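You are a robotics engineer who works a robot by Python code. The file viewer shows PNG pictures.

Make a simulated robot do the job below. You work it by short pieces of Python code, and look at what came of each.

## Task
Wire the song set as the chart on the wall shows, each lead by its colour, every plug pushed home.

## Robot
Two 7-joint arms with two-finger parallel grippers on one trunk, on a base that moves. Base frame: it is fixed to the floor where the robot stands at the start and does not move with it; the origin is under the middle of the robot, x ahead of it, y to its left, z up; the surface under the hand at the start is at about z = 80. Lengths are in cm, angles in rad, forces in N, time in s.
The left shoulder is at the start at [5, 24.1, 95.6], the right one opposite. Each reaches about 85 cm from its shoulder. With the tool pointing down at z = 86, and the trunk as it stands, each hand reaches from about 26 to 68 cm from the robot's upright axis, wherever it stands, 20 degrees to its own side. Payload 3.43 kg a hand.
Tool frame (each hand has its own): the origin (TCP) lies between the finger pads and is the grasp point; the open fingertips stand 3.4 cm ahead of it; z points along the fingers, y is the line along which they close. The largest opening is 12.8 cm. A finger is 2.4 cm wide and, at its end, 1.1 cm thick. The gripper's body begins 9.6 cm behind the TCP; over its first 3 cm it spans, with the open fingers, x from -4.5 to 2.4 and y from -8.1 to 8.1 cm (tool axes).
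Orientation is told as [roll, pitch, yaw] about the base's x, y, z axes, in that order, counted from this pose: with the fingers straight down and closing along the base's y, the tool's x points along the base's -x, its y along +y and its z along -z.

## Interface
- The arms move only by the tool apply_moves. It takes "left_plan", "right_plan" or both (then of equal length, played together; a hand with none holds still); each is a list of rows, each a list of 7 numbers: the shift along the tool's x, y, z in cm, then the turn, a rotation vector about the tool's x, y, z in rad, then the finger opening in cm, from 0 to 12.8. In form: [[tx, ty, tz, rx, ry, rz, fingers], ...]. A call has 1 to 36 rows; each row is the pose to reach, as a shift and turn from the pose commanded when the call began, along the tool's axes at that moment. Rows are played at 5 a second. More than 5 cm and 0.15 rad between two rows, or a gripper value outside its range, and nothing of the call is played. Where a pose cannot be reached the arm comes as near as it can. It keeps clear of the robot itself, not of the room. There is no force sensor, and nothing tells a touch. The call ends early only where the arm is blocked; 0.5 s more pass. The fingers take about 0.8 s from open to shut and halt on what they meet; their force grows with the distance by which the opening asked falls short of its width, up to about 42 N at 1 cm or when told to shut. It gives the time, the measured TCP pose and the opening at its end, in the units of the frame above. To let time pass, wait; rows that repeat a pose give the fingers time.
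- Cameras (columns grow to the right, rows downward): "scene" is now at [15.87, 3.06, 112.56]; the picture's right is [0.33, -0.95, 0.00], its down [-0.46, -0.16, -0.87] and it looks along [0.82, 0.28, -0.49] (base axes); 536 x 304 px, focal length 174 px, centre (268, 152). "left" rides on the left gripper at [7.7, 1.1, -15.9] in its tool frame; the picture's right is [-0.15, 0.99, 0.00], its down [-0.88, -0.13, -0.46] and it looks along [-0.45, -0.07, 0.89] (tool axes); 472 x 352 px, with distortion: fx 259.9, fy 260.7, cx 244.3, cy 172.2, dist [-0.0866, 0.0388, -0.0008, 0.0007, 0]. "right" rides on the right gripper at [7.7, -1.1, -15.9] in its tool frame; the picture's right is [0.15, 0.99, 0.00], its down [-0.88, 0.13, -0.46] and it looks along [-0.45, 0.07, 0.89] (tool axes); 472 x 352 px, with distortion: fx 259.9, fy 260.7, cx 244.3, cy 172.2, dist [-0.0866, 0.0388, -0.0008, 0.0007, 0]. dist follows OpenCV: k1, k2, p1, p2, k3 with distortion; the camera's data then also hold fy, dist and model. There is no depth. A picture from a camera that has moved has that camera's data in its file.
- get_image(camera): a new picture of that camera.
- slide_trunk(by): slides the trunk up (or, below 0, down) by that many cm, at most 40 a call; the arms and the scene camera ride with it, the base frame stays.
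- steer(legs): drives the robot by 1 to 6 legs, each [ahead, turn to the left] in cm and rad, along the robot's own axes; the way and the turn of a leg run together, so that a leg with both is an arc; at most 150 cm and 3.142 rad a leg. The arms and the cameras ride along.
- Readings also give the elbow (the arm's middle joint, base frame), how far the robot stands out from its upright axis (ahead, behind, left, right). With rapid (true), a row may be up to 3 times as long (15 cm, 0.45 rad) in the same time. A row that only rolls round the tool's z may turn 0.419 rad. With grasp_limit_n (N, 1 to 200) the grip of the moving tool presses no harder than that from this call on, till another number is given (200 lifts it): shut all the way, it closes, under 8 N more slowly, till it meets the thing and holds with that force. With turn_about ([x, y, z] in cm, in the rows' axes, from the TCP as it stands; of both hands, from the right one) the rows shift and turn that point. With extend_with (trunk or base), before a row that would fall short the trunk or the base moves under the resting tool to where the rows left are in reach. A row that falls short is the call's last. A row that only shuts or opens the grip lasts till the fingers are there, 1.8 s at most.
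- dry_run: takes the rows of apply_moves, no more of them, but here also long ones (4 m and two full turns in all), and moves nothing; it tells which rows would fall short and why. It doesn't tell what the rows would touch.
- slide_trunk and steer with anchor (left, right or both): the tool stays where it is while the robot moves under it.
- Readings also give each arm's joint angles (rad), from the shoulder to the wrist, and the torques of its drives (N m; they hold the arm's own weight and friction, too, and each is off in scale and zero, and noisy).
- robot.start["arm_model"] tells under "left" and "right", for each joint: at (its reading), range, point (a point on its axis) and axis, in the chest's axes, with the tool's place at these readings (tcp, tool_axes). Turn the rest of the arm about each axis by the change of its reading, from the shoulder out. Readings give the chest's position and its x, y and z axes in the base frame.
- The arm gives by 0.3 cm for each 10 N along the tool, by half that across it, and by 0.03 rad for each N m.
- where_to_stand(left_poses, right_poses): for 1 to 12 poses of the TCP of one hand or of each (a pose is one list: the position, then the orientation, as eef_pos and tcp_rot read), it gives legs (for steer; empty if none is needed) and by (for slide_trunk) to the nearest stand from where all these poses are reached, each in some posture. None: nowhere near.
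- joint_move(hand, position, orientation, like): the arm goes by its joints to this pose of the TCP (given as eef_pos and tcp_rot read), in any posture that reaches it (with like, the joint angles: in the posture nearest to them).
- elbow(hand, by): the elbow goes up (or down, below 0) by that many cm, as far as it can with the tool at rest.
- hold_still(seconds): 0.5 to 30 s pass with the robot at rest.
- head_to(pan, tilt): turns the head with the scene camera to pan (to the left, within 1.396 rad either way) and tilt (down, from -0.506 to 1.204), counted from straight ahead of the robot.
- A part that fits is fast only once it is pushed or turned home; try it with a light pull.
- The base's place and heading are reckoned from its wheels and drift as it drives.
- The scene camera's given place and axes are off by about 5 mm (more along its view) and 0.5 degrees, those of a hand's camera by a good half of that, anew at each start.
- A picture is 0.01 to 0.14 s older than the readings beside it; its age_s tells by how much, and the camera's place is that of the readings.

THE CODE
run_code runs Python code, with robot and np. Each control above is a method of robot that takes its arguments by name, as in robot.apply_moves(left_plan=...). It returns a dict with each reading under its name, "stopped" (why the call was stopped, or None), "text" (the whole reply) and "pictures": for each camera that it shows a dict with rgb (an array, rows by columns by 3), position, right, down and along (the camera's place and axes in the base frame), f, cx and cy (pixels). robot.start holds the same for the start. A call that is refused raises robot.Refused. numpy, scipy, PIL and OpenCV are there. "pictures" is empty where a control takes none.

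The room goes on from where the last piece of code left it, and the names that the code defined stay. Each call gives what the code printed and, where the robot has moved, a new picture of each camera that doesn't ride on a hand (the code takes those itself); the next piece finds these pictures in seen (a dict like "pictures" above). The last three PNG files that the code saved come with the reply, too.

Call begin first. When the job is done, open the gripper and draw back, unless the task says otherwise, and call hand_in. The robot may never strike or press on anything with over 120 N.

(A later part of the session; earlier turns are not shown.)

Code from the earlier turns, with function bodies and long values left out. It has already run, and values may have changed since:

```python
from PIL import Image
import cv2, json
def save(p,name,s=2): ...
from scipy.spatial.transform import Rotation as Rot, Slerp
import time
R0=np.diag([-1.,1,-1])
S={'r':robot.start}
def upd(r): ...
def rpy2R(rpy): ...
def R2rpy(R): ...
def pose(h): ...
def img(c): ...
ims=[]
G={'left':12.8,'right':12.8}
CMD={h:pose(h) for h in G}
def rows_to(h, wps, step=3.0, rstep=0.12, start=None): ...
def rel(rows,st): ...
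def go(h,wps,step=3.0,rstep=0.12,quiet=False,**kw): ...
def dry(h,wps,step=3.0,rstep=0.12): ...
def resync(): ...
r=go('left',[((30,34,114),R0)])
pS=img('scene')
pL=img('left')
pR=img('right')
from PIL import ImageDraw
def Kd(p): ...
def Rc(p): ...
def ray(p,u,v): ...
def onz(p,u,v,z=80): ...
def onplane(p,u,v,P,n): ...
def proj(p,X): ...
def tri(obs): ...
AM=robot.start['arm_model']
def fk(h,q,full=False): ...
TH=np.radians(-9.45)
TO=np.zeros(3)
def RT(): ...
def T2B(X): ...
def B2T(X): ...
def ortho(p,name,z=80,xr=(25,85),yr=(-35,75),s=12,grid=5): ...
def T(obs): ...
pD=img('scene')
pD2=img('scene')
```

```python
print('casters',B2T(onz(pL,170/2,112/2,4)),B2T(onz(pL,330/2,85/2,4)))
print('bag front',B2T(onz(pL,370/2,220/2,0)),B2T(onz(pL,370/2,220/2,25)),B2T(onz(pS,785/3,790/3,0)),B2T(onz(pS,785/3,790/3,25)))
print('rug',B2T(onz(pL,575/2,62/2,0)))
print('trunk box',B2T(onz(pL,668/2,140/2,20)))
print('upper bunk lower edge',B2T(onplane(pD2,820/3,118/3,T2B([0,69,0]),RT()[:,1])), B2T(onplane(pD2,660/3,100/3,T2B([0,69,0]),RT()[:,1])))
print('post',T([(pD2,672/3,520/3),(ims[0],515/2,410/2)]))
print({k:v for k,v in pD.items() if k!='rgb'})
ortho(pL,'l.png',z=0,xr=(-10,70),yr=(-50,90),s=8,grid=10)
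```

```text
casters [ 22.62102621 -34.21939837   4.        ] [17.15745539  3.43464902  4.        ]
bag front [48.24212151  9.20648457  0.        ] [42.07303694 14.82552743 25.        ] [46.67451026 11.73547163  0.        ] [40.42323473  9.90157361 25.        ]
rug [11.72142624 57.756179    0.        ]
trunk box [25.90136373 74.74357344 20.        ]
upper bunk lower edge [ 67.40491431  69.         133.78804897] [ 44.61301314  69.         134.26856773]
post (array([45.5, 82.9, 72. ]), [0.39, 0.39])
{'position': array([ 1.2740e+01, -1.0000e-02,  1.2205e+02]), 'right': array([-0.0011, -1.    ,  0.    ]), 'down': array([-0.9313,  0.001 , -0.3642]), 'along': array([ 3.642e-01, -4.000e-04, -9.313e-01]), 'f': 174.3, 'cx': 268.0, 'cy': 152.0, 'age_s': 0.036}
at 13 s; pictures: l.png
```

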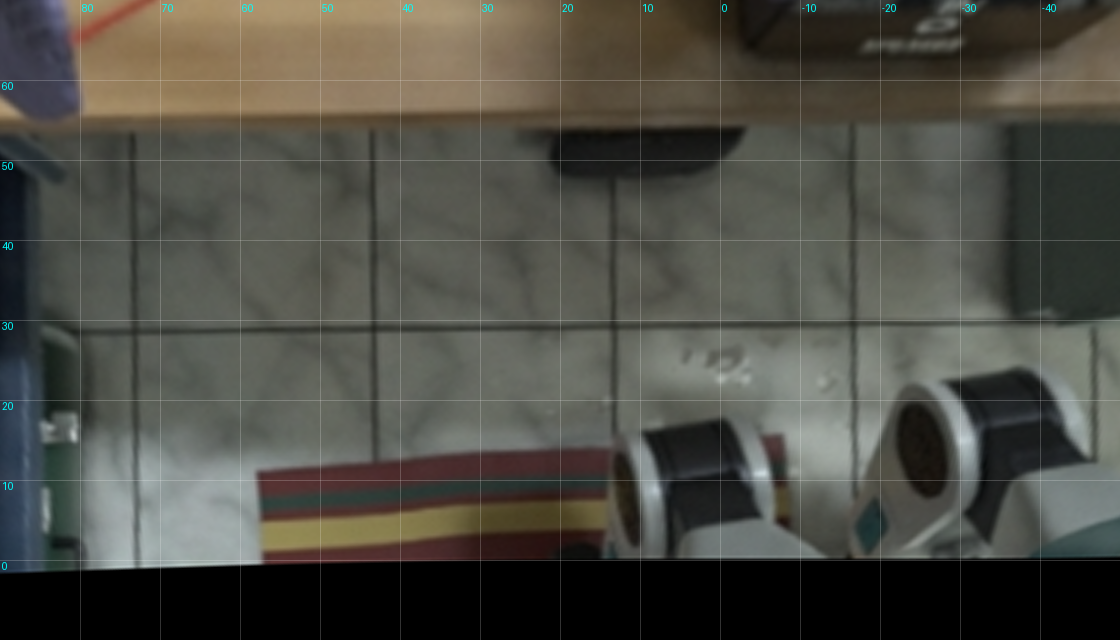

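```python
def RY(yaw,tilt=0,roll=0):
    # yaw (table frame, deg): direction in which the tool's -x points; tilt: fingers lean ahead; roll about the horizontal ahead axis (+: hand goes right)
    return RT()@Rot.from_euler('ZXY',[yaw,roll,-tilt],degrees=True).as_matrix()@R0
def rot180(p,name,s=2):
    im=Image.fromarray(p['rgb'][::-1,::-1].copy()); im.resize((im.width*s,im.height*s),Image.LANCZOS).save(name)
go('right',[(T2B([49,-8,120]),RY(75,0))]); pR2=img('right'); save(pR2,'r1.png')
go('right',[(T2B([42,-10,118]),RY(150,0))]); pR3=img('right'); save(pR3,'r2.png')
print(S['r']['right_joint angles'],S['r']['right_elbow'])
```

```text
!! None err 7.31 0.899
clock: 14.1
left_eef_pos: [29.98, 34.25, 113.89]
left_tcp_rot: [0.0, -0.001, 0.0]
left_gripper_width: 12.81
left_joint angles: [2.829, 1.162, -2.096, 1.929, -0.897, 2.018, -2.349]
left_joint torques: [6.0, -7.86, 4.28, -3.55, 0.06, 0.03, 0.02]
left_elbow: [10.37, 52.25, 123.96]
right_eef_pos: [46.32, -20.16, 125.92]
right_tcp_rot: [0.001, 0.0, 0.245]
right_gripper_width: 12.79
right_joint angles: [2.681, -0.33, 2.545, 0.878, 0.56, 1.965, 2.676]
right_joint torques: [11.91, 1.15, -2.66, -3.51, 0.
!! None err 10.83 2.208
clock: 14.4
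left_eef_pos: [29.99, 34.24, 113.89]
left_tcp_rot: [0.0, -0.001, 0.0]
left_gripper_width: 12.81
left_joint angles: [2.829, 1.162, -2.096, 1.929, -0.897, 2.018, -2.349]
left_joint torques: [6.23, -7.83, 4.17, -3.44, 0.04, 0.04, 0.01]
left_elbow: [10.37, 52.25, 123.96]
right_eef_pos: [46.33, -20.16, 125.93]
right_tcp_rot: [0.001, 0.0, 0.245]
right_gripper_width: 12.79
right_joint angles: [2.681, -0.33, 2.545, 0.878, 0.56, 1.965, 2.677]
right_joint torques: [11.81, 1.74, -2.89, -3.85, 0
[2.681, -0.33, 2.545, 0.878, 0.56, 1.965, 2.677] [19.53, -15.11, 136.37]
at 14 s; pictures: scene, r1.png, r2.png
```

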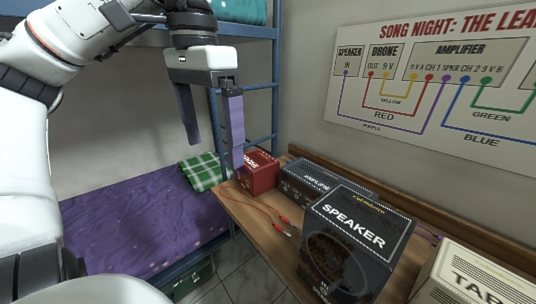

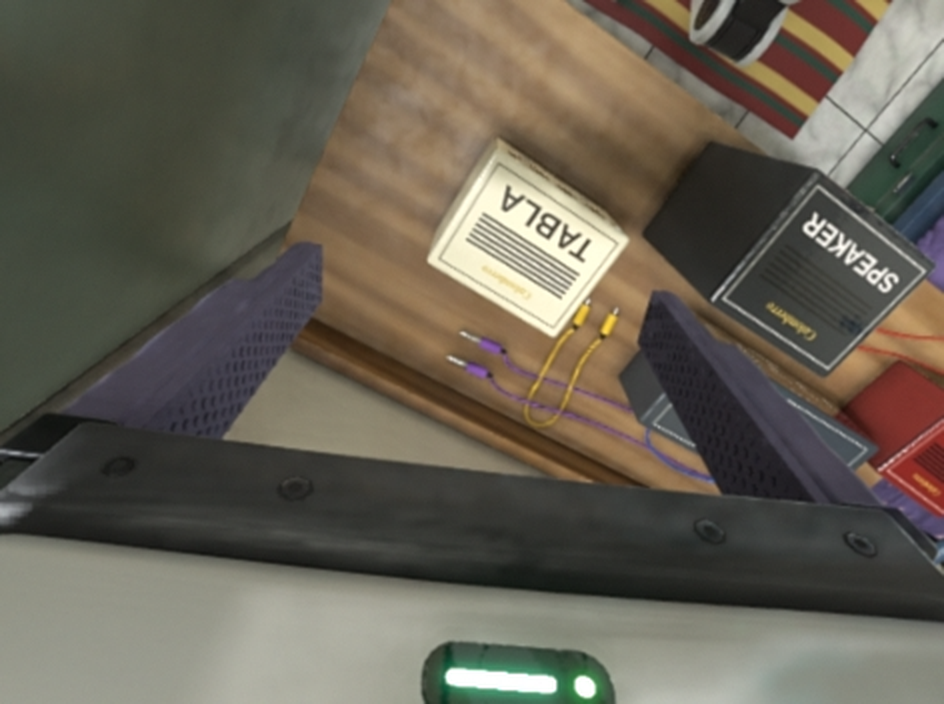

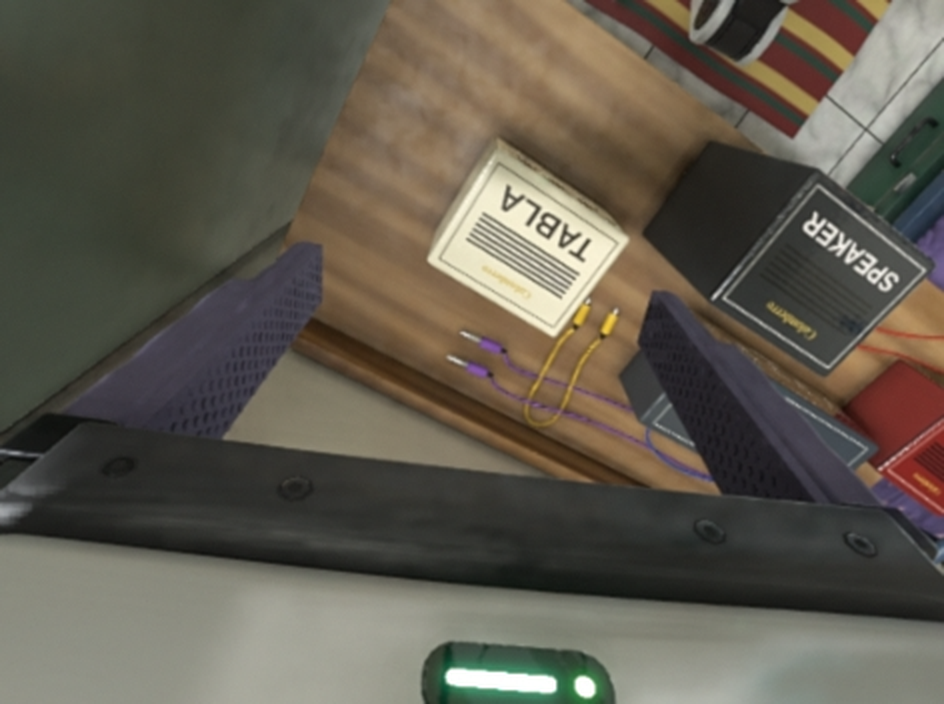

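```python
print(S['r']['text'][-900:])
class Short(Exception): pass
def go(h,wps,step=3.0,rstep=0.12,quiet=False,check=True,tol=1.0,**kw):
    rows=rows_to(h,wps,step,rstep)
    for i in range(0,len(rows),36):
        ch=rows[i:i+36]
        if check:
            d=robot.dry_run(**{h+'_plan':rel(ch,CMD[h])})
            if 'every row is in reach' not in d['text']: raise Short('dry: '+d['text'][:500])
        r=upd(robot.apply_moves(**{h+'_plan':rel(ch,CMD[h])},**kw))
        G[h]=ch[-1][2]
        p,R=pose(h)
        e=np.linalg.norm(p-ch[-1][0]); er=np.linalg.norm(Rot.from_matrix(R.T@ch[-1][1]).as_rotvec())
        if r['stopped'] or e>tol or er>0.06:
            CMD[h]=(p,R); raise Short(f"{r['stopped']} err {e:.2f} {er:.3f} "+r['text'][-500:])
        CMD[h]=(ch[-1][0],ch[-1][1])
    if not quiet: print(h,'at T',np.round(B2T(p),2),'w',r[h+'_gripper_width'],'err',np.round((p-ch[-1][0])@RT(),2),round(er,3),'q',np.round(r[h+'_joint angles'],2),'elb',np.round(B2T(r[h+'_elbow'])),'t',r['clock'])
    return r
# fast FK
def _rot(a,t):
    K=np.array([[0,-a[2],a[1]],[a[2],0,-a[0]],[-a[1],a[0],0]]); return np.eye(3)+np.sin(t)*K+(1-np.cos(t))*K@K
AX={h:np.array(AM[h]['axis'])/np.linalg.norm(AM[h]['axis'],axis=1)[:,None] for h in G}
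PT={h:np.array(AM[h]['point']) for h in G}; RG={h:np.array(AM[h]['range']) for h in G}
def fk(h,q):
    R=np.eye(3);t=np.zeros(3);pts=np.zeros((7,3));axs=np.zeros((7,3))
    for i in range(7):
        p=PT[h][i];pts[i]=R@p+t;axs[i]=R@AX[h][i]
        Rj=_rot(AX[h][i],q[i]-AM[h]['at'][i]); t=t+R@(p-Rj@p); R=R@Rj
    return R@np.array(AM[h]['tcp'])+t,R@np.array(AM[h]['tool_axes']).T,pts,axs
def ik1(h,P,R,q,it=60,cen=0.0):
    q=np.array(q,float);lo,hi=RG[h][:,0]+0.02,RG[h][:,1]-0.02
    for k in range(it):
        p,Rq,pts,axs=fk(h,q)
        e=np.r_[(P-p)/30,Rot.from_matrix(R@Rq.T).as_rotvec()]
        if np.linalg.norm(e)<1e-3 and (cen==0 or k>it*0.6): return q
        J=np.vstack([np.cross(axs,p-pts).T/30,axs.T])
        Ji=J.T@np.linalg.inv(J@J.T+1e-3*np.eye(6)); dq=Ji@e
        if cen and k<=it*0.6:
            g=1/np.maximum(q-lo,0.02)**2-1/np.maximum(hi-q,0.02)**2; n=(np.eye(7)-np.linalg.pinv(J)@J)@g
            dq=dq+n*min(cen,0.1/(np.abs(n).max()+1e-9))
        dq*=min(1,0.5/np.abs(dq).max()); q=np.clip(q+dq,lo,hi)
    return None
def marg(h,q): return float(np.min(np.minimum(q-RG[h][:,0],RG[h][:,1]-q)))
def chest(): return np.array(S['r']['chest position']),np.array(S['r']['chest axes']).T
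def chestT(u,v,hd,z): return T2B([u,v,z]),RT()@Rot.from_euler('z',hd,degrees=True).as_matrix()
rng=np.random.default_rng(0)
def iks(h,P,R,ch=None,n=14):
    c,A=ch if ch is not None else chest(); Pc=A.T@(P-c);Rr=A.T@R;out=[]
    for k in range(n):
        q=ik1(h,Pc,Rr,rng.uniform(RG[h][:,0],RG[h][:,1]),it=70,cen=0.02)
        if q is not None and all(np.abs(q-o[1]).max()>0.3 for o in out):
            out.append((marg(h,q),q,B2T(A@fk(h,q)[2][3]+c)))
    return sorted(out,key=lambda o:-o[0])
def show(o):
    for m,q,e in o: print('  m %.2f'%m,np.round(q,2),'elb',np.round(e))
t0=time.time()
show(iks('right',T2B([45,-10,108]),RY(60,0))); print()
show(iks('right',T2B([42,-10,108]),RY(150,0))); print()
show(iks('left',T2B([46,35,87]),RY(0,25))); print(time.time()-t0)
```

```text
oint angles: [2.829, 1.162, -2.096, 1.929, -0.897, 2.018, -2.349]
left_joint torques: [6.23, -7.83, 4.17, -3.44, 0.04, 0.04, 0.01]
left_elbow: [10.37, 52.25, 123.96]
right_eef_pos: [46.33, -20.16, 125.93]
right_tcp_rot: [0.001, 0.0, 0.245]
right_gripper_width: 12.79
right_joint angles: [2.681, -0.33, 2.545, 0.878, 0.56, 1.965, 2.677]
right_joint torques: [11.81, 1.74, -2.89, -3.85, 0.02, 0.1, -0.04]
right_elbow: [19.53, -15.11, 136.37]
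right hand out of reach, approached as far as the arm can: row 1 (row 1: the arm would meet the robot's body; short by 0.6 cm and 0.122 rad)
right joints allow a turn about the tool's z of: [0.0, -5.585]
trunk travel left (down, up): [-27.7, 12.4]
robot x, y, heading: [0.32, -0.34, -0.002]
stands out: [51.1, 28.0, 58.8, 30.5]
chest position: [0.09, -0.07, 110.49]
chest axes: [[1.0, 0.0, 0.0], [0.0, 1.0, 0.0], [0.0, 0.0, 1.0]]
head pan, tilt: [0.702, 0.497]
  m 0.08 [-0.99  2.48  1.47  1.68  2.06 -1.78  0.17] elb [ 33. -37. 125.]
  m 0.07 [ 2.03  0.66 -1.51  1.68 -1.15  1.87 -2.93] elb [ 34. -37. 122.]

  m 0.37 [ 2.37  0.66 -1.89  1.79 -0.93  1.64  1.73] elb [ 30. -37. 128.]
  m 0.34 [ 2.33  0.67 -1.84  1.79  2.18 -1.67 -1.39] elb [ 31. -38. 128.]
  m 0.10 [-0.84  2.46  1.34  1.79  2.17 -1.69 -1.37] elb [ 31. -38. 127.]
  m 0.10 [-0.82  2.47  1.31  1.79 -0.96  1.67  1.76] elb [ 31. -38. 127.]

  m 0.52 [ 1.5   1.1  -1.55  1.99  1.22 -1.22  0.79] elb [ 12.  53. 109.]
  m 0.28 [-0.86  2.28  0.59  1.99  1.45 -0.73  0.93] elb [ 14.  50. 123.]
  m 0.28 [-0.86  2.29  0.58  1.99 -1.69  0.73 -2.21] elb [ 14.  50. 123.]
1.764742136001587
at 14 s; pictures: none, as the robot has not moved
```

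```python
upd(robot.head_to(pan=-1.39,tilt=0.75)); save(img('scene'),'s1.png',2)
upd(robot.head_to(pan=1.39,tilt=0.6)); save(img('scene'),'s2.png',2)
upd(robot.head_to(pan=0.0,tilt=0.6));
```

```text
at 22 s; pictures: scene, s1.png, s2.png
```

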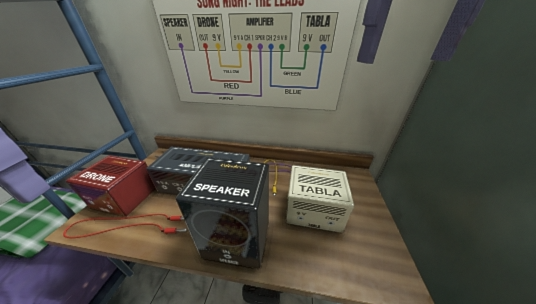

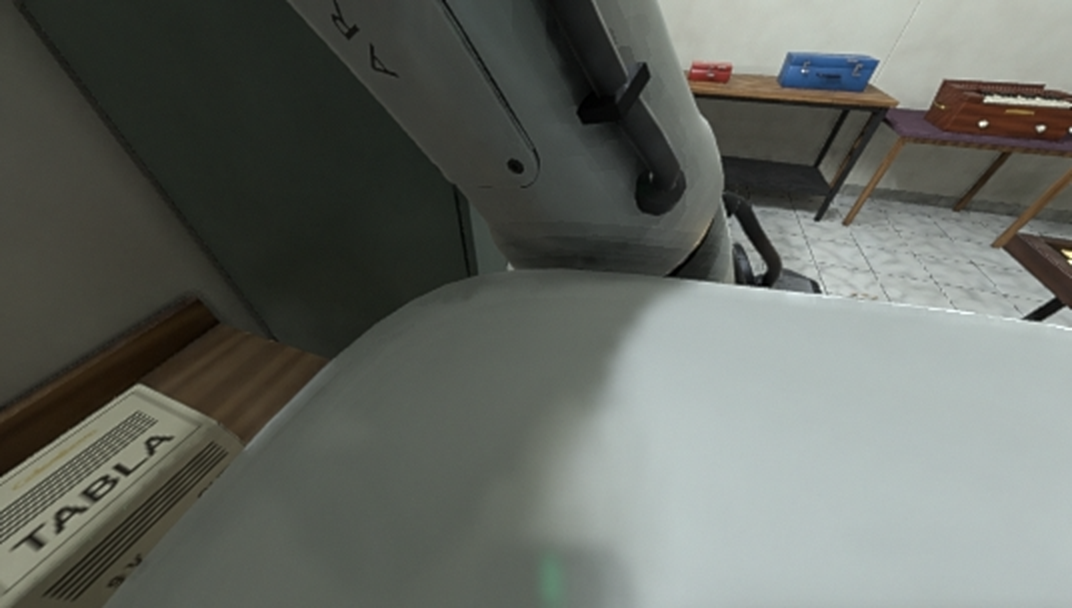

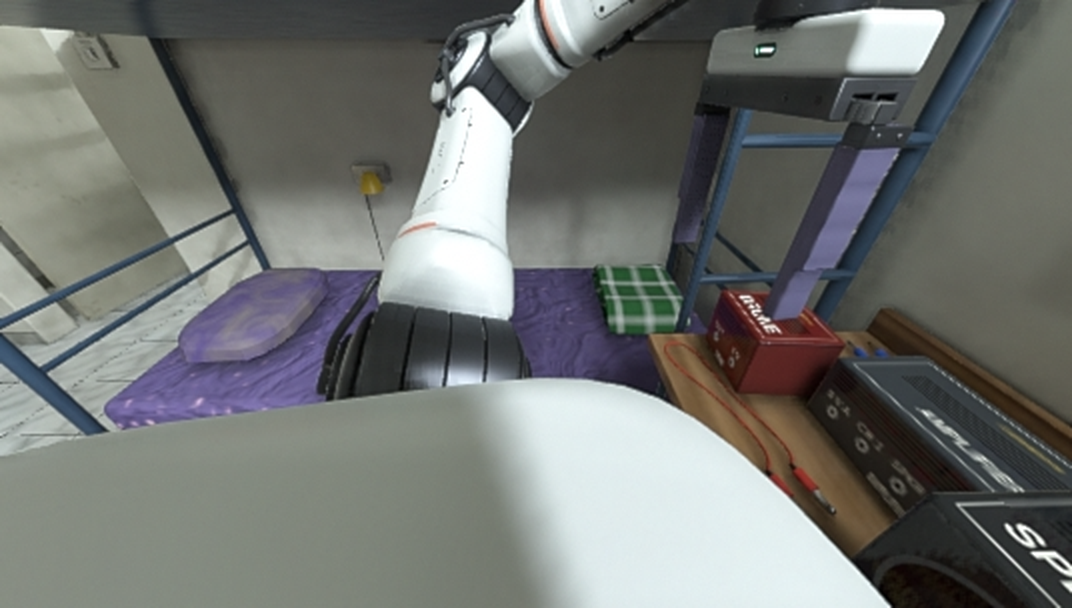

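```python
go('left',[((38,24,112),R0)]); print(S['r']['stands out'])
r=upd(robot.steer(legs=[[-12,0],[0,np.radians(55.7)]])); resync(); print(r['stopped'],r['robot x, y, heading'])
def base():
    x,y,hd=S['r']['robot x, y, heading']; p=B2T([x,y,0]); return np.round([p[0],p[1],np.degrees(hd-TH)],1)
print(base())
```

```text
left at T [ 33.67  29.84 111.91] w 12.81 err [ 0.12 -0.07 -0.09] 0.004 q [ 2.57  0.81 -2.03  1.78 -0.88  1.75 -2.27] elb [ 10.  47. 129.] t 23.4
[51.1, 28.0, 52.5, 30.5]
None [-11.94, 0.12, 0.955]
[-11.8  -1.8  64.2]
at 27 s; pictures: scene
```

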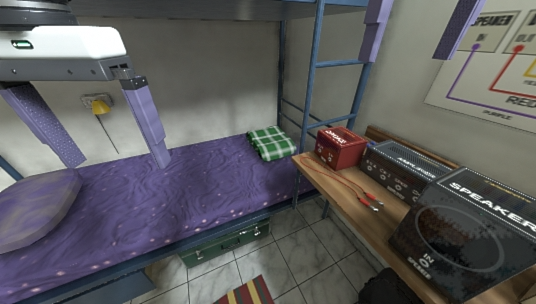

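```python
r=upd(robot.steer(legs=[[25,0],[0,np.radians(-64.2)]])); resync(); print(r['stopped'],base(),r['stands out'])
pS2=img('scene'); ortho(pS2,'s.png')
show(iks('right',T2B([38,-2,112]),RY(0,0)))
```

```text
None [-1.3 20.4  0.7] [51.1, 28.0, 52.5, 30.5]
  m 0.26 [ 2.52  0.78 -1.99  1.75 -0.89  1.75 -2.24] elb [ 19. -24. 129.]
  m 0.25 [ 2.52  0.78 -1.98  1.75  2.25 -1.75  0.9 ] elb [ 19. -24. 129.]
  m 0.19 [-0.59  2.37  1.11  1.75  2.27 -1.73  0.89] elb [ 18. -24. 130.]
at 32 s; pictures: scene, s.png
```

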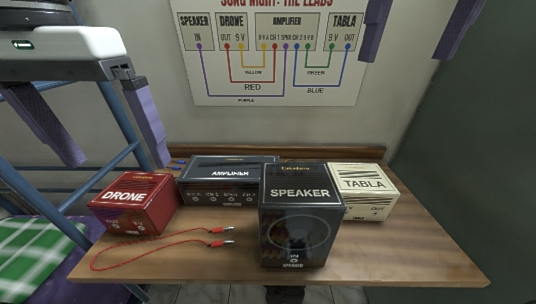

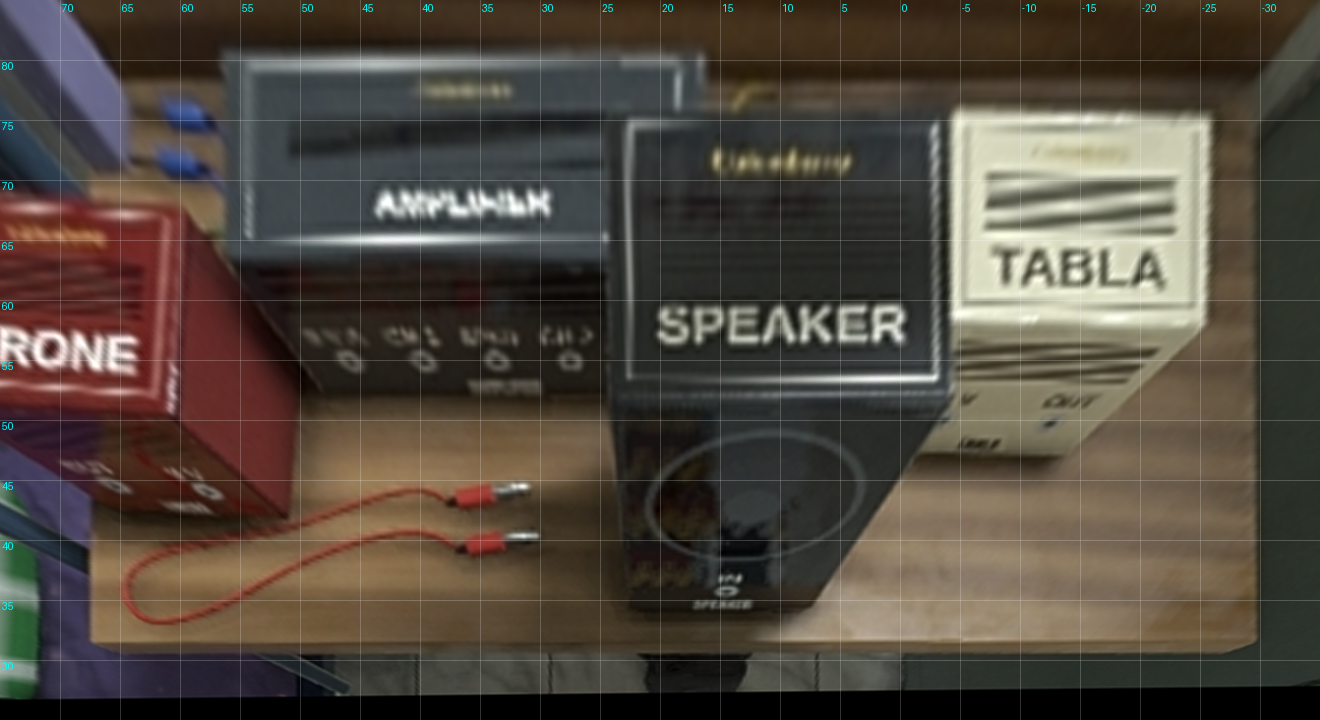

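```python
def jm(h,P,R,like=None):
    kw={} if like is None else {'like':[float(x) for x in like]}
    r=upd(robot.joint_move(hand=h,position=[float(x) for x in P],orientation=[float(x) for x in R2rpy(R)],**kw))
    p,Rm=pose(h); CMD[h]=(np.array(P,float),R) if np.linalg.norm(p-P)<0.5 else (p,Rm)
    print(h,r['stopped'],'at T',np.round(B2T(p),2),'q',np.round(r[h+'_joint angles'],2),'elb',np.round(B2T(r[h+'_elbow'])),'t',r['clock']); return r
o=iks('right',T2B([38,-2,116]),RY(0,0)); show(o)
try:
    jm('right',T2B([38,-2,116]),RY(0,0),like=[2.6,0.78,-2.1,1.65,-0.8,1.8,-2.24])
except robot.Refused as e: print('refused',e)
```

```text
m 0.21 [ 2.62  0.71 -2.05  1.64  2.34 -1.8   0.83] elb [ 17. -22. 131.]
  m 0.14 [-0.55  2.42  1.13  1.64  2.32 -1.82  0.85] elb [ 18. -23. 131.]
  m 0.14 [-0.54  2.42  1.12  1.64 -0.82  1.81 -2.29] elb [ 18. -23. 131.]
refused it found no way there; nothing moved
at 32 s; pictures: scene
```

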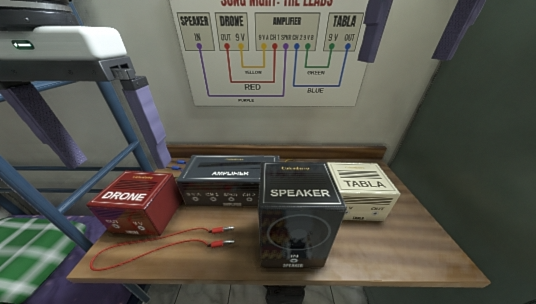

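```python
r=upd(robot.steer(legs=[[-28,0]])); resync(); print(r['stopped'],base())
done=False
for tgt,Rr in [([10,-2,112],RY(0,0)),([14,-2,104],RY(0,25)),([20,-4,105],RY(0,60))]:
    o=iks('right',T2B(tgt),Rr,n=20); print(tgt); show(o)
    for m,q,e in o:
        if q[1]<0.2: continue
        try:
            jm('right',T2B(tgt),Rr,like=q); done=True; break
        except robot.Refused as e: print('refused',e)
    if done: break
```

```text
None [-29.2  20.2   0.3]
[10, -2, 112]
  m 0.26 [ 2.52  0.77 -1.99  1.74 -0.88  1.75 -2.24] elb [ -9. -24. 129.]
  m 0.26 [ 2.51  0.77 -1.98  1.74  2.25 -1.75  0.9 ] elb [ -9. -24. 129.]
  m 0.18 [-0.61  2.38  1.13  1.74 -0.87  1.73 -2.25] elb [-10. -24. 129.]
refused it found no way there; nothing moved
refused it found no way there; nothing moved
refused it found no way there; nothing moved
[14, -2, 104]
  m 0.34 [ 2.14  1.   -1.67  2.18  1.64 -1.55  1.18] elb [ -8. -29. 120.]
  m 0.34 [ 2.15  1.   -1.67  2.18 -1.5   1.55 -1.97] elb [ -8. -29. 120.]
  m 0.33 [-0.56  2.23  0.96  2.18  1.78 -1.27  1.14] elb [-12. -27. 127.]
refused it found no way there; nothing moved
refused it found no way there; nothing moved
refused it found no way there; nothing moved
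[20, -4, 105]
  m 0.06 [-0.53  2.12  0.71  2.45  0.84 -1.07  1.63] elb [-14. -30. 125.]
  m 0.06 [-0.52  2.12  0.7   2.45 -2.31  1.06 -1.51] elb [-14. -30. 125.]
  m 0.06 [ 1.1   1.05 -0.77  2.45 -2.42  1.6  -2.04] elb [ -8. -30. 104.]
  m 0.06 [ 1.76  1.19 -1.49  2.45  0.81 -1.38  1.33] elb [-11. -32. 113.]
  m 0.06 [ 1.68  1.19 -1.41  2.45 -2.34  1.4  -1.83] elb [-11. -32. 112.]
  m 0.02 [ 0.68 -0.38  0.17  2.45  2.82  1.99  2.7 ] elb [-4.  7. 89.]
refused it found no way there; nothing moved
refused it found no way there; nothing moved
refused it found no way there; nothing moved
refused it found no way there; nothing moved
refused it found no way there; nothing moved
at 34 s; pictures: scene
```

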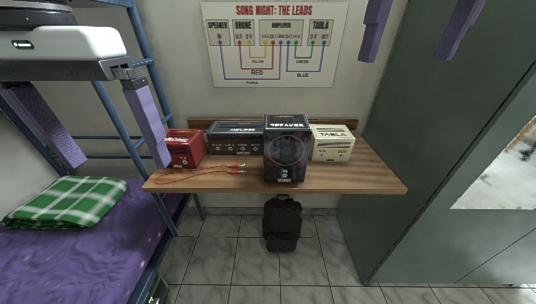

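```python
def fkB(h,q):
    c,A=chest(); P,R,pts,_=fk(h,q); return A@P+c,A@R,pts@A.T+c
qs=[np.array(S['r']['right_joint angles']),
    [2.4,-0.05,2.45,0.7,0.3,1.5,2.5],[2.1,0.05,2.3,0.45,0.1,0.7,2.0],[1.9,0.05,2.0,0.3,0,0.2,1.5],
    [1.8,0.05,0.8,0.3,0,0.2,0.5],[1.8,0.1,-0.5,0.3,-0.3,0.2,-0.8],[1.9,0.2,-1.7,0.5,-0.7,0.4,-1.9],
    [2.2,0.5,-1.9,1.1,-0.8,1.1,-2.1],[2.52,0.77,-1.99,1.74,-0.88,1.75,-2.24]]
for q in qs:
    P,R,pts=fkB('right',q); print(np.round(B2T(P)),'elb',np.round(B2T(pts[3])),'wr',np.round(B2T(pts[5])))
```

```text
[ 17.   0. 126.] elb [ -9.   5. 136.] wr [ 17.   0. 150.]
[ 30. -20. 119.] elb [ -2.  -4. 132.] wr [ 25. -13. 141.]
[ 46. -32. 123.] elb [  3.  -7. 125.] wr [ 31. -16. 132.]
[ 54. -26. 128.] elb [  5.  -7. 120.] wr [ 34. -15. 126.]
[ 51. -22. 142.] elb [  6.  -7. 119.] wr [ 33. -13. 130.]
[ 52.  -1. 146.] elb [  6.  -6. 119.] wr [ 33.  -5. 132.]
[ 53.  12. 126.] elb [  5.  -8. 120.] wr [ 33.  -1. 128.]
[ 34.  10. 118.] elb [ -1. -17. 126.] wr [ 24.  -3. 135.]
[ 10.  -2. 112.] elb [-10. -24. 129.] wr [ 10.  -2. 136.]
at 34 s; pictures: none, as the robot has not moved
```

```python
r=upd(robot.steer(legs=[[-27,0]])); resync(); print(r['stopped'],base())
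qs=qs[1:]
for q in qs:
    P,R,pts=fkB('right',q)
    try: jm('right',P,R,like=q)
    except robot.Refused as e: print('refused',q,e); break
```

```text
None [-56.4  20.1   0.7]
right None at T [  3.01 -20.29 119.44] q [ 2.35 -0.08  2.28  0.67  0.47  1.54  2.45] elb [-28.  -3. 132.] t 37.6
right None at T [ 19.43 -31.47 123.65] q [2.08 0.03 2.16 0.45 0.27 0.71 1.95] elb [-24.  -6. 124.] t 39.3
refused [1.9, 0.05, 2.0, 0.3, 0, 0.2, 1.5] it found no way there; nothing moved
at 39 s; pictures: scene
```

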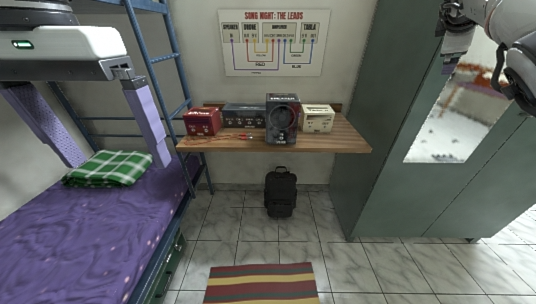

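```python
qs=[[1.9,0.05,1.6,0.55,0.1,0.4,1.3],[1.75,0.05,0.7,0.55,0,0.4,0.5],[1.7,0.1,-0.2,0.55,-0.3,0.4,-0.5],[1.75,0.2,-1.0,0.55,-0.5,0.4,-1.3],[1.9,0.3,-1.7,0.65,-0.7,0.5,-1.9],
    [2.2,0.5,-1.9,1.1,-0.8,1.1,-2.1],[2.52,0.77,-1.99,1.74,-0.88,1.75,-2.24]]
for q in qs:
    P,R,pts=fkB('right',q); print(np.round(B2T(P)))
for q in qs:
    P,R,pts=fkB('right',q)
    try: jm('right',P,R,like=q)
    except robot.Refused as e: print('refused',q,e); break
```

```text
[ 16. -42. 131.]
[ 14. -29. 150.]
[ 16.  -1. 153.]
[ 22.  13. 139.]
[ 24.  12. 123.]
[  7.  11. 118.]
[-17.  -2. 112.]
right None at T [ 15.93 -41.79 131.2 ] q [1.9  0.05 1.57 0.54 0.15 0.41 1.27] elb [-22.  -7. 120.] t 41.1
right None at T [ 13.44 -29.35 149.15] q [ 1.74  0.03  0.73  0.58 -0.06  0.39  0.53] elb [-20.  -6. 117.] t 43.2
right None at T [ 16.19  -0.86 153.07] q [ 1.69  0.09 -0.14  0.56 -0.4   0.39 -0.46] elb [-21.  -6. 116.] t 45.3
right None at T [ 21.49  12.88 138.6 ] q [ 1.73  0.2  -0.94  0.57 -0.59  0.4  -1.26] elb [-21.  -8. 116.] t 47.2
right None at T [ 23.83  11.86 123.21] q [ 1.89  0.31 -1.67  0.66 -0.75  0.5  -1.87] elb [-22. -11. 120.] t 49.1
right None at T [  6.89  10.4  117.39] q [ 2.2   0.51 -1.89  1.11 -0.8   1.1  -2.1 ] elb [-28. -17. 126.] t 50.5
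right None at T [-17.17  -2.12 112.07] q [ 2.48  0.78 -1.92  1.74 -0.9   1.78 -2.22] elb [-36. -24. 128.] t 52.2
at 52 s; pictures: scene
```

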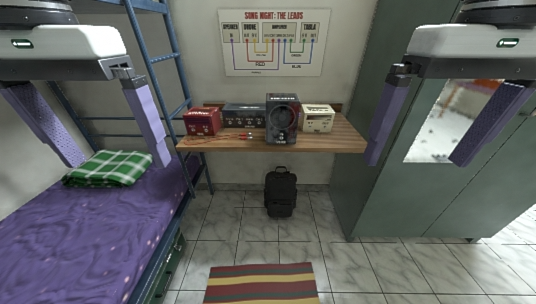

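```python
for h in ['left','right']:
    b=[2.5,0.78,-1.95,1.74]
    for w in [(-0.88,0.9,-2.24),(-0.5,0.3,-1.9),(0.7,-0.25,-0.7),(1.9,-0.4,0.5),(2.25,-1.0,0.9),(2.25,-1.75,0.9)]:
        q=b+list(w); P,R,pts=fkB(h,q)
        try: jm(h,P,R,like=q)
        except robot.Refused as e: print('refused',q,e); break
```

```text
left None at T [ -6.65  28.79 120.78] q [ 2.44  0.79 -1.87  1.74 -0.94  0.94 -2.21] elb [-36.  65. 128.] t 53.9
left None at T [ -5.14  23.23 134.49] q [ 2.46  0.79 -1.89  1.74 -0.6   0.32 -1.82] elb [-37.  65. 128.] t 55.4
left None at T [  0.89  29.35 140.67] q [ 2.52  0.77 -1.98  1.74  0.7  -0.24 -0.67] elb [-38.  65. 129.] t 57.7
left None at T [ -0.92  27.03 131.98] q [ 2.58  0.75 -2.06  1.74  2.02 -0.34  0.44] elb [-38.  65. 130.] t 60.0
left None at T [ -7.53  30.39 119.06] q [ 2.48  0.79 -1.92  1.74  2.22 -1.01  0.92] elb [-37.  65. 128.] t 61.7
left None at T [-17.44  42.66 112.35] q [ 2.52  0.78 -1.98  1.74  2.26 -1.74  0.89] elb [-38.  65. 129.] t 63.3
right None at T [ -6.36  12.32 120.77] q [ 2.44  0.79 -1.86  1.74 -0.94  0.94 -2.2 ] elb [-35. -25. 127.] t 65.0
right None at T [ -5.17  17.82 134.29] q [ 2.46  0.79 -1.9   1.74 -0.61  0.32 -1.8 ] elb [-36. -25. 128.] t 66.4
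right None at T [  0.9   12.02 140.42] q [ 2.48  0.79 -1.92  1.75  0.72 -0.27 -0.73] elb [-36. -25. 128.] t 68.7
right None at T [ -0.77  14.13 131.99] q [ 2.59  0.75 -2.07  1.74  2.03 -0.33  0.42] elb [-37. -24. 130.] t 71.1
right None at T [ -7.32  10.93 119.12] q [ 2.46  0.79 -1.9   1.74  2.22 -1.02  0.92] elb [-36. -24. 128.] t 72.8
right None at T [-16.97  -1.69 112.44] q [ 2.52  0.78 -1.97  1.74  2.26 -1.74  0.89] elb [-36. -25. 129.] t 75.1
at 75 s; pictures: scene
```

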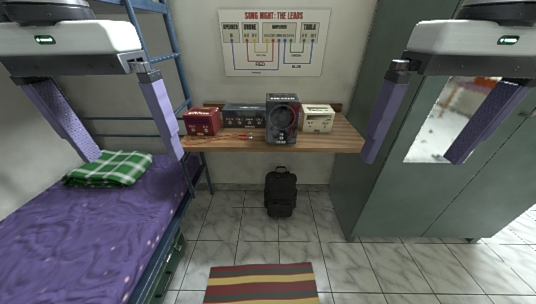

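```python
go('left',[(T2B([-22,48,100]),RY(-60,10)),(T2B([-26,50,98]),RY(-115,25))]); pb1=img('left'); rot180(pb1,'l1.png')
go('left',[(T2B([-20,36,98]),RY(-150,25))]); pb2=img('left'); rot180(pb2,'l2.png')
```

```text
left at T [-26.06  50.1   98.05] w 12.81 err [-0.06  0.1   0.05] 0.005 q [ 2.16  1.44 -1.88  2.08  2.2  -1.67 -1.32] elb [-47.  75. 113.] t 79.1
left at T [-20.02  35.97  97.98] w 12.81 err [-0.02 -0.03 -0.02] 0.004 q [ 2.02  0.76 -1.86  1.79  2.32 -1.57 -1.67] elb [-30.  65. 120.] t 80.7
at 81 s; pictures: scene, l1.png, l2.png
```

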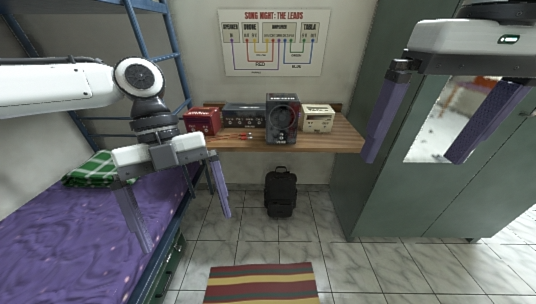

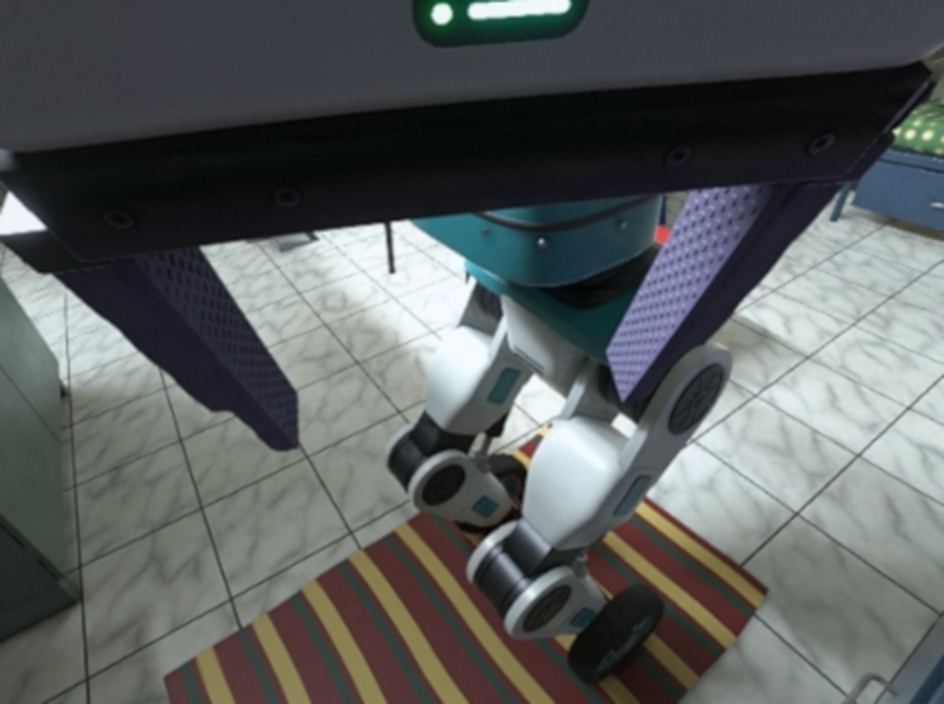

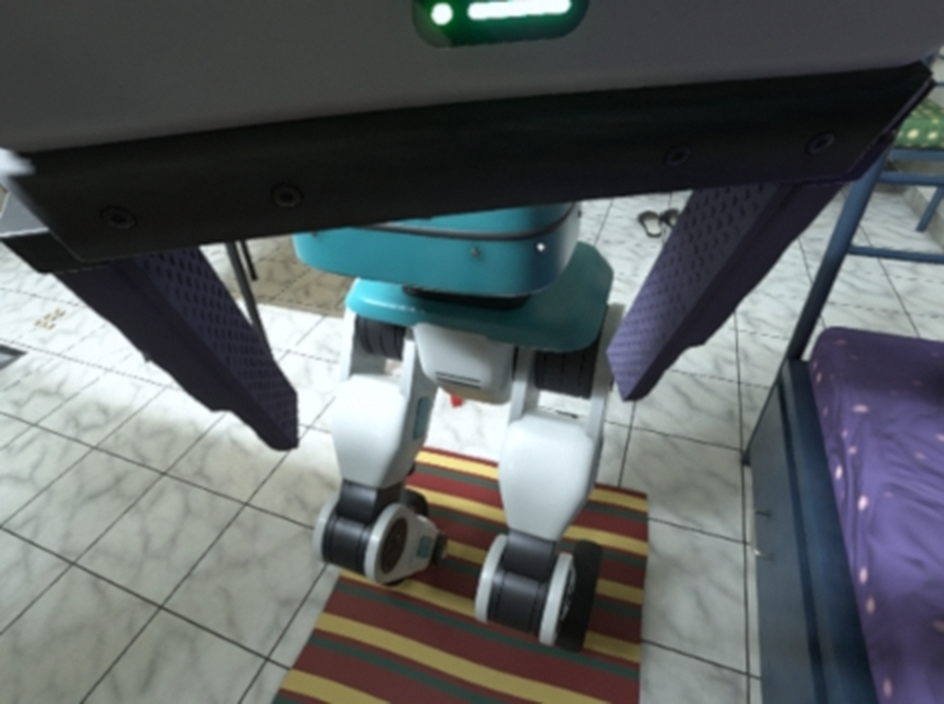

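```python
def U(p,u,v,s=2):  # pixel in a rot180, s-times picture -> obs
    H,W=p['rgb'].shape[:2]; return (p,W-1-((u+0.5)/s-0.5),H-1-((v+0.5)/s-0.5))
b=base(); off=np.array([b[0],b[1],0])
for nm,a,c in [('screw1',(543,243),(541,246)),('screw2',(486,231),(475,252)),('knee R hub',(440,482),(393,545)),('knee L hub',(548,606),(568,603)),('pelvis',(525,352),(458,378))]:
    X,e=T([U(pb1,*a),U(pb2,*c)]); print(nm,X-off,e)
go('left',[(T2B([-18,40,112]),RY(-70,0)),(T2B([-18,40,112]),RY(0,0))])
```

```text
screw1 [11.3 12.8 90.2] [0.05, 0.05]
screw2 [13.5  8.  90.1] [0.02, 0.02]
knee R hub [13.9 -6.5 41.7] [0.27, 0.27]
knee L hub [13.4 19.3 41.8] [0.53, 0.53]
pelvis [ 3.1  1.  67.4] [0.46, 0.46]
left at T [-18.01  40.04 111.92] w 12.81 err [-0.01  0.04 -0.08] 0.004 q [ 2.6   0.67 -2.1   1.75  2.35 -1.66  0.89] elb [-38.  62. 132.] t 85.9
at 86 s; pictures: scene
```

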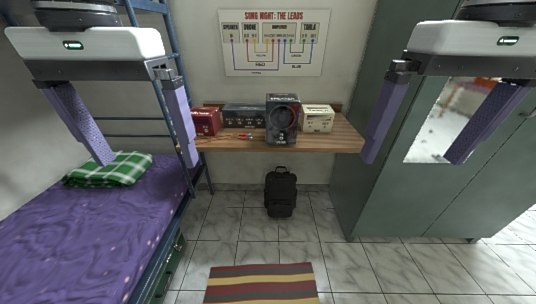

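```python
b=base()
r=upd(robot.steer(legs=[[0,float(np.radians(-b[2]))],[float(10-b[0]),0]])); resync(); print(r['stopped'],base())
upd(robot.head_to(pan=0.0,tilt=0.75))
pS3=img('scene'); ortho(pS3,'s.png')
print(B2T(pose('left')[0]),B2T(pose('right')[0]))
```

```text
None [10.  19.6 -0.1]
[ 48.27920965  38.9554658  112.04      ] [ 48.71577059  -2.70826441 112.46      ]
at 91 s; pictures: scene, s.png
```

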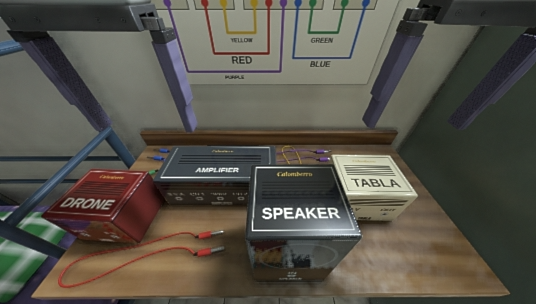

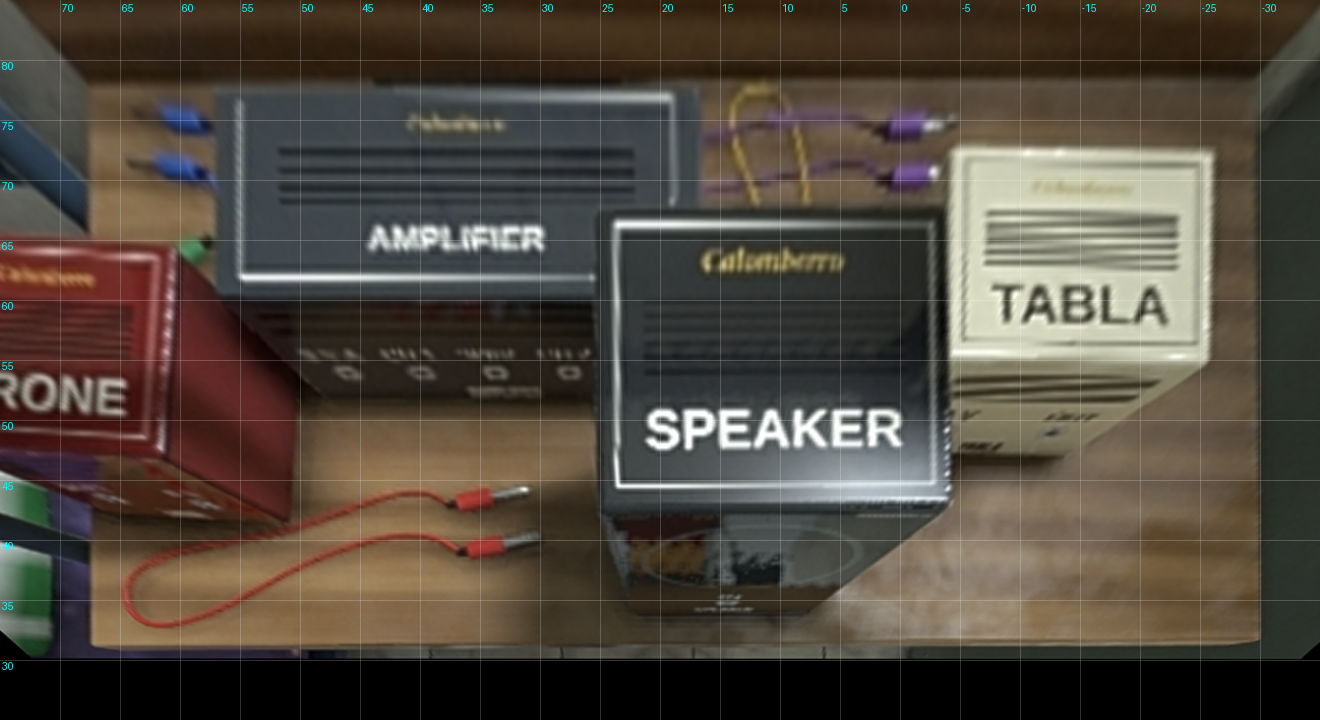

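```python
go('left',[(T2B([60,45,108]),RY(50,0)),(T2B([66,50,104]),RY(90,0))]); pa=img('left'); ortho(pa,'l1.png',z=80.5,xr=(48,82),yr=(25,72),s=24)
go('left',[(T2B([60,45,108]),RY(0,0)),(T2B([67,42,104]),RY(-90,0))]); pb=img('left'); ortho(pb,'l2.png',z=80.5,xr=(48,82),yr=(5,60),s=22)
go('left',[(T2B([66,22,108]),RY(-90,0))]); pc=img('left'); ortho(pc,'l3.png',z=80.5,xr=(48,82),yr=(-12,40),s=22)
```

```text
left at T [ 65.82  49.89 104.1 ] w 12.81 err [-0.18 -0.11  0.1 ] 0.005 q [ 2.2   0.58 -2.18  1.09  2.13 -1.62  1.94] elb [ 37.  59. 125.] t 94.2
left at T [ 66.68  42.1  104.16] w 12.81 err [-0.32  0.1   0.16] 0.004 q [ 2.    0.48 -1.8   1.06  1.92 -1.74 -1.01] elb [ 41.  56. 122.] t 100.4
left at T [ 65.98  22.16 108.13] w 12.81 err [-0.02  0.16  0.13] 0.003 q [ 2.02 -0.07 -1.74  0.62  1.99 -1.82 -0.87] elb [ 43.  39. 123.] t 102.7
at 103 s; pictures: scene, l1.png, l2.png, l3.png
```

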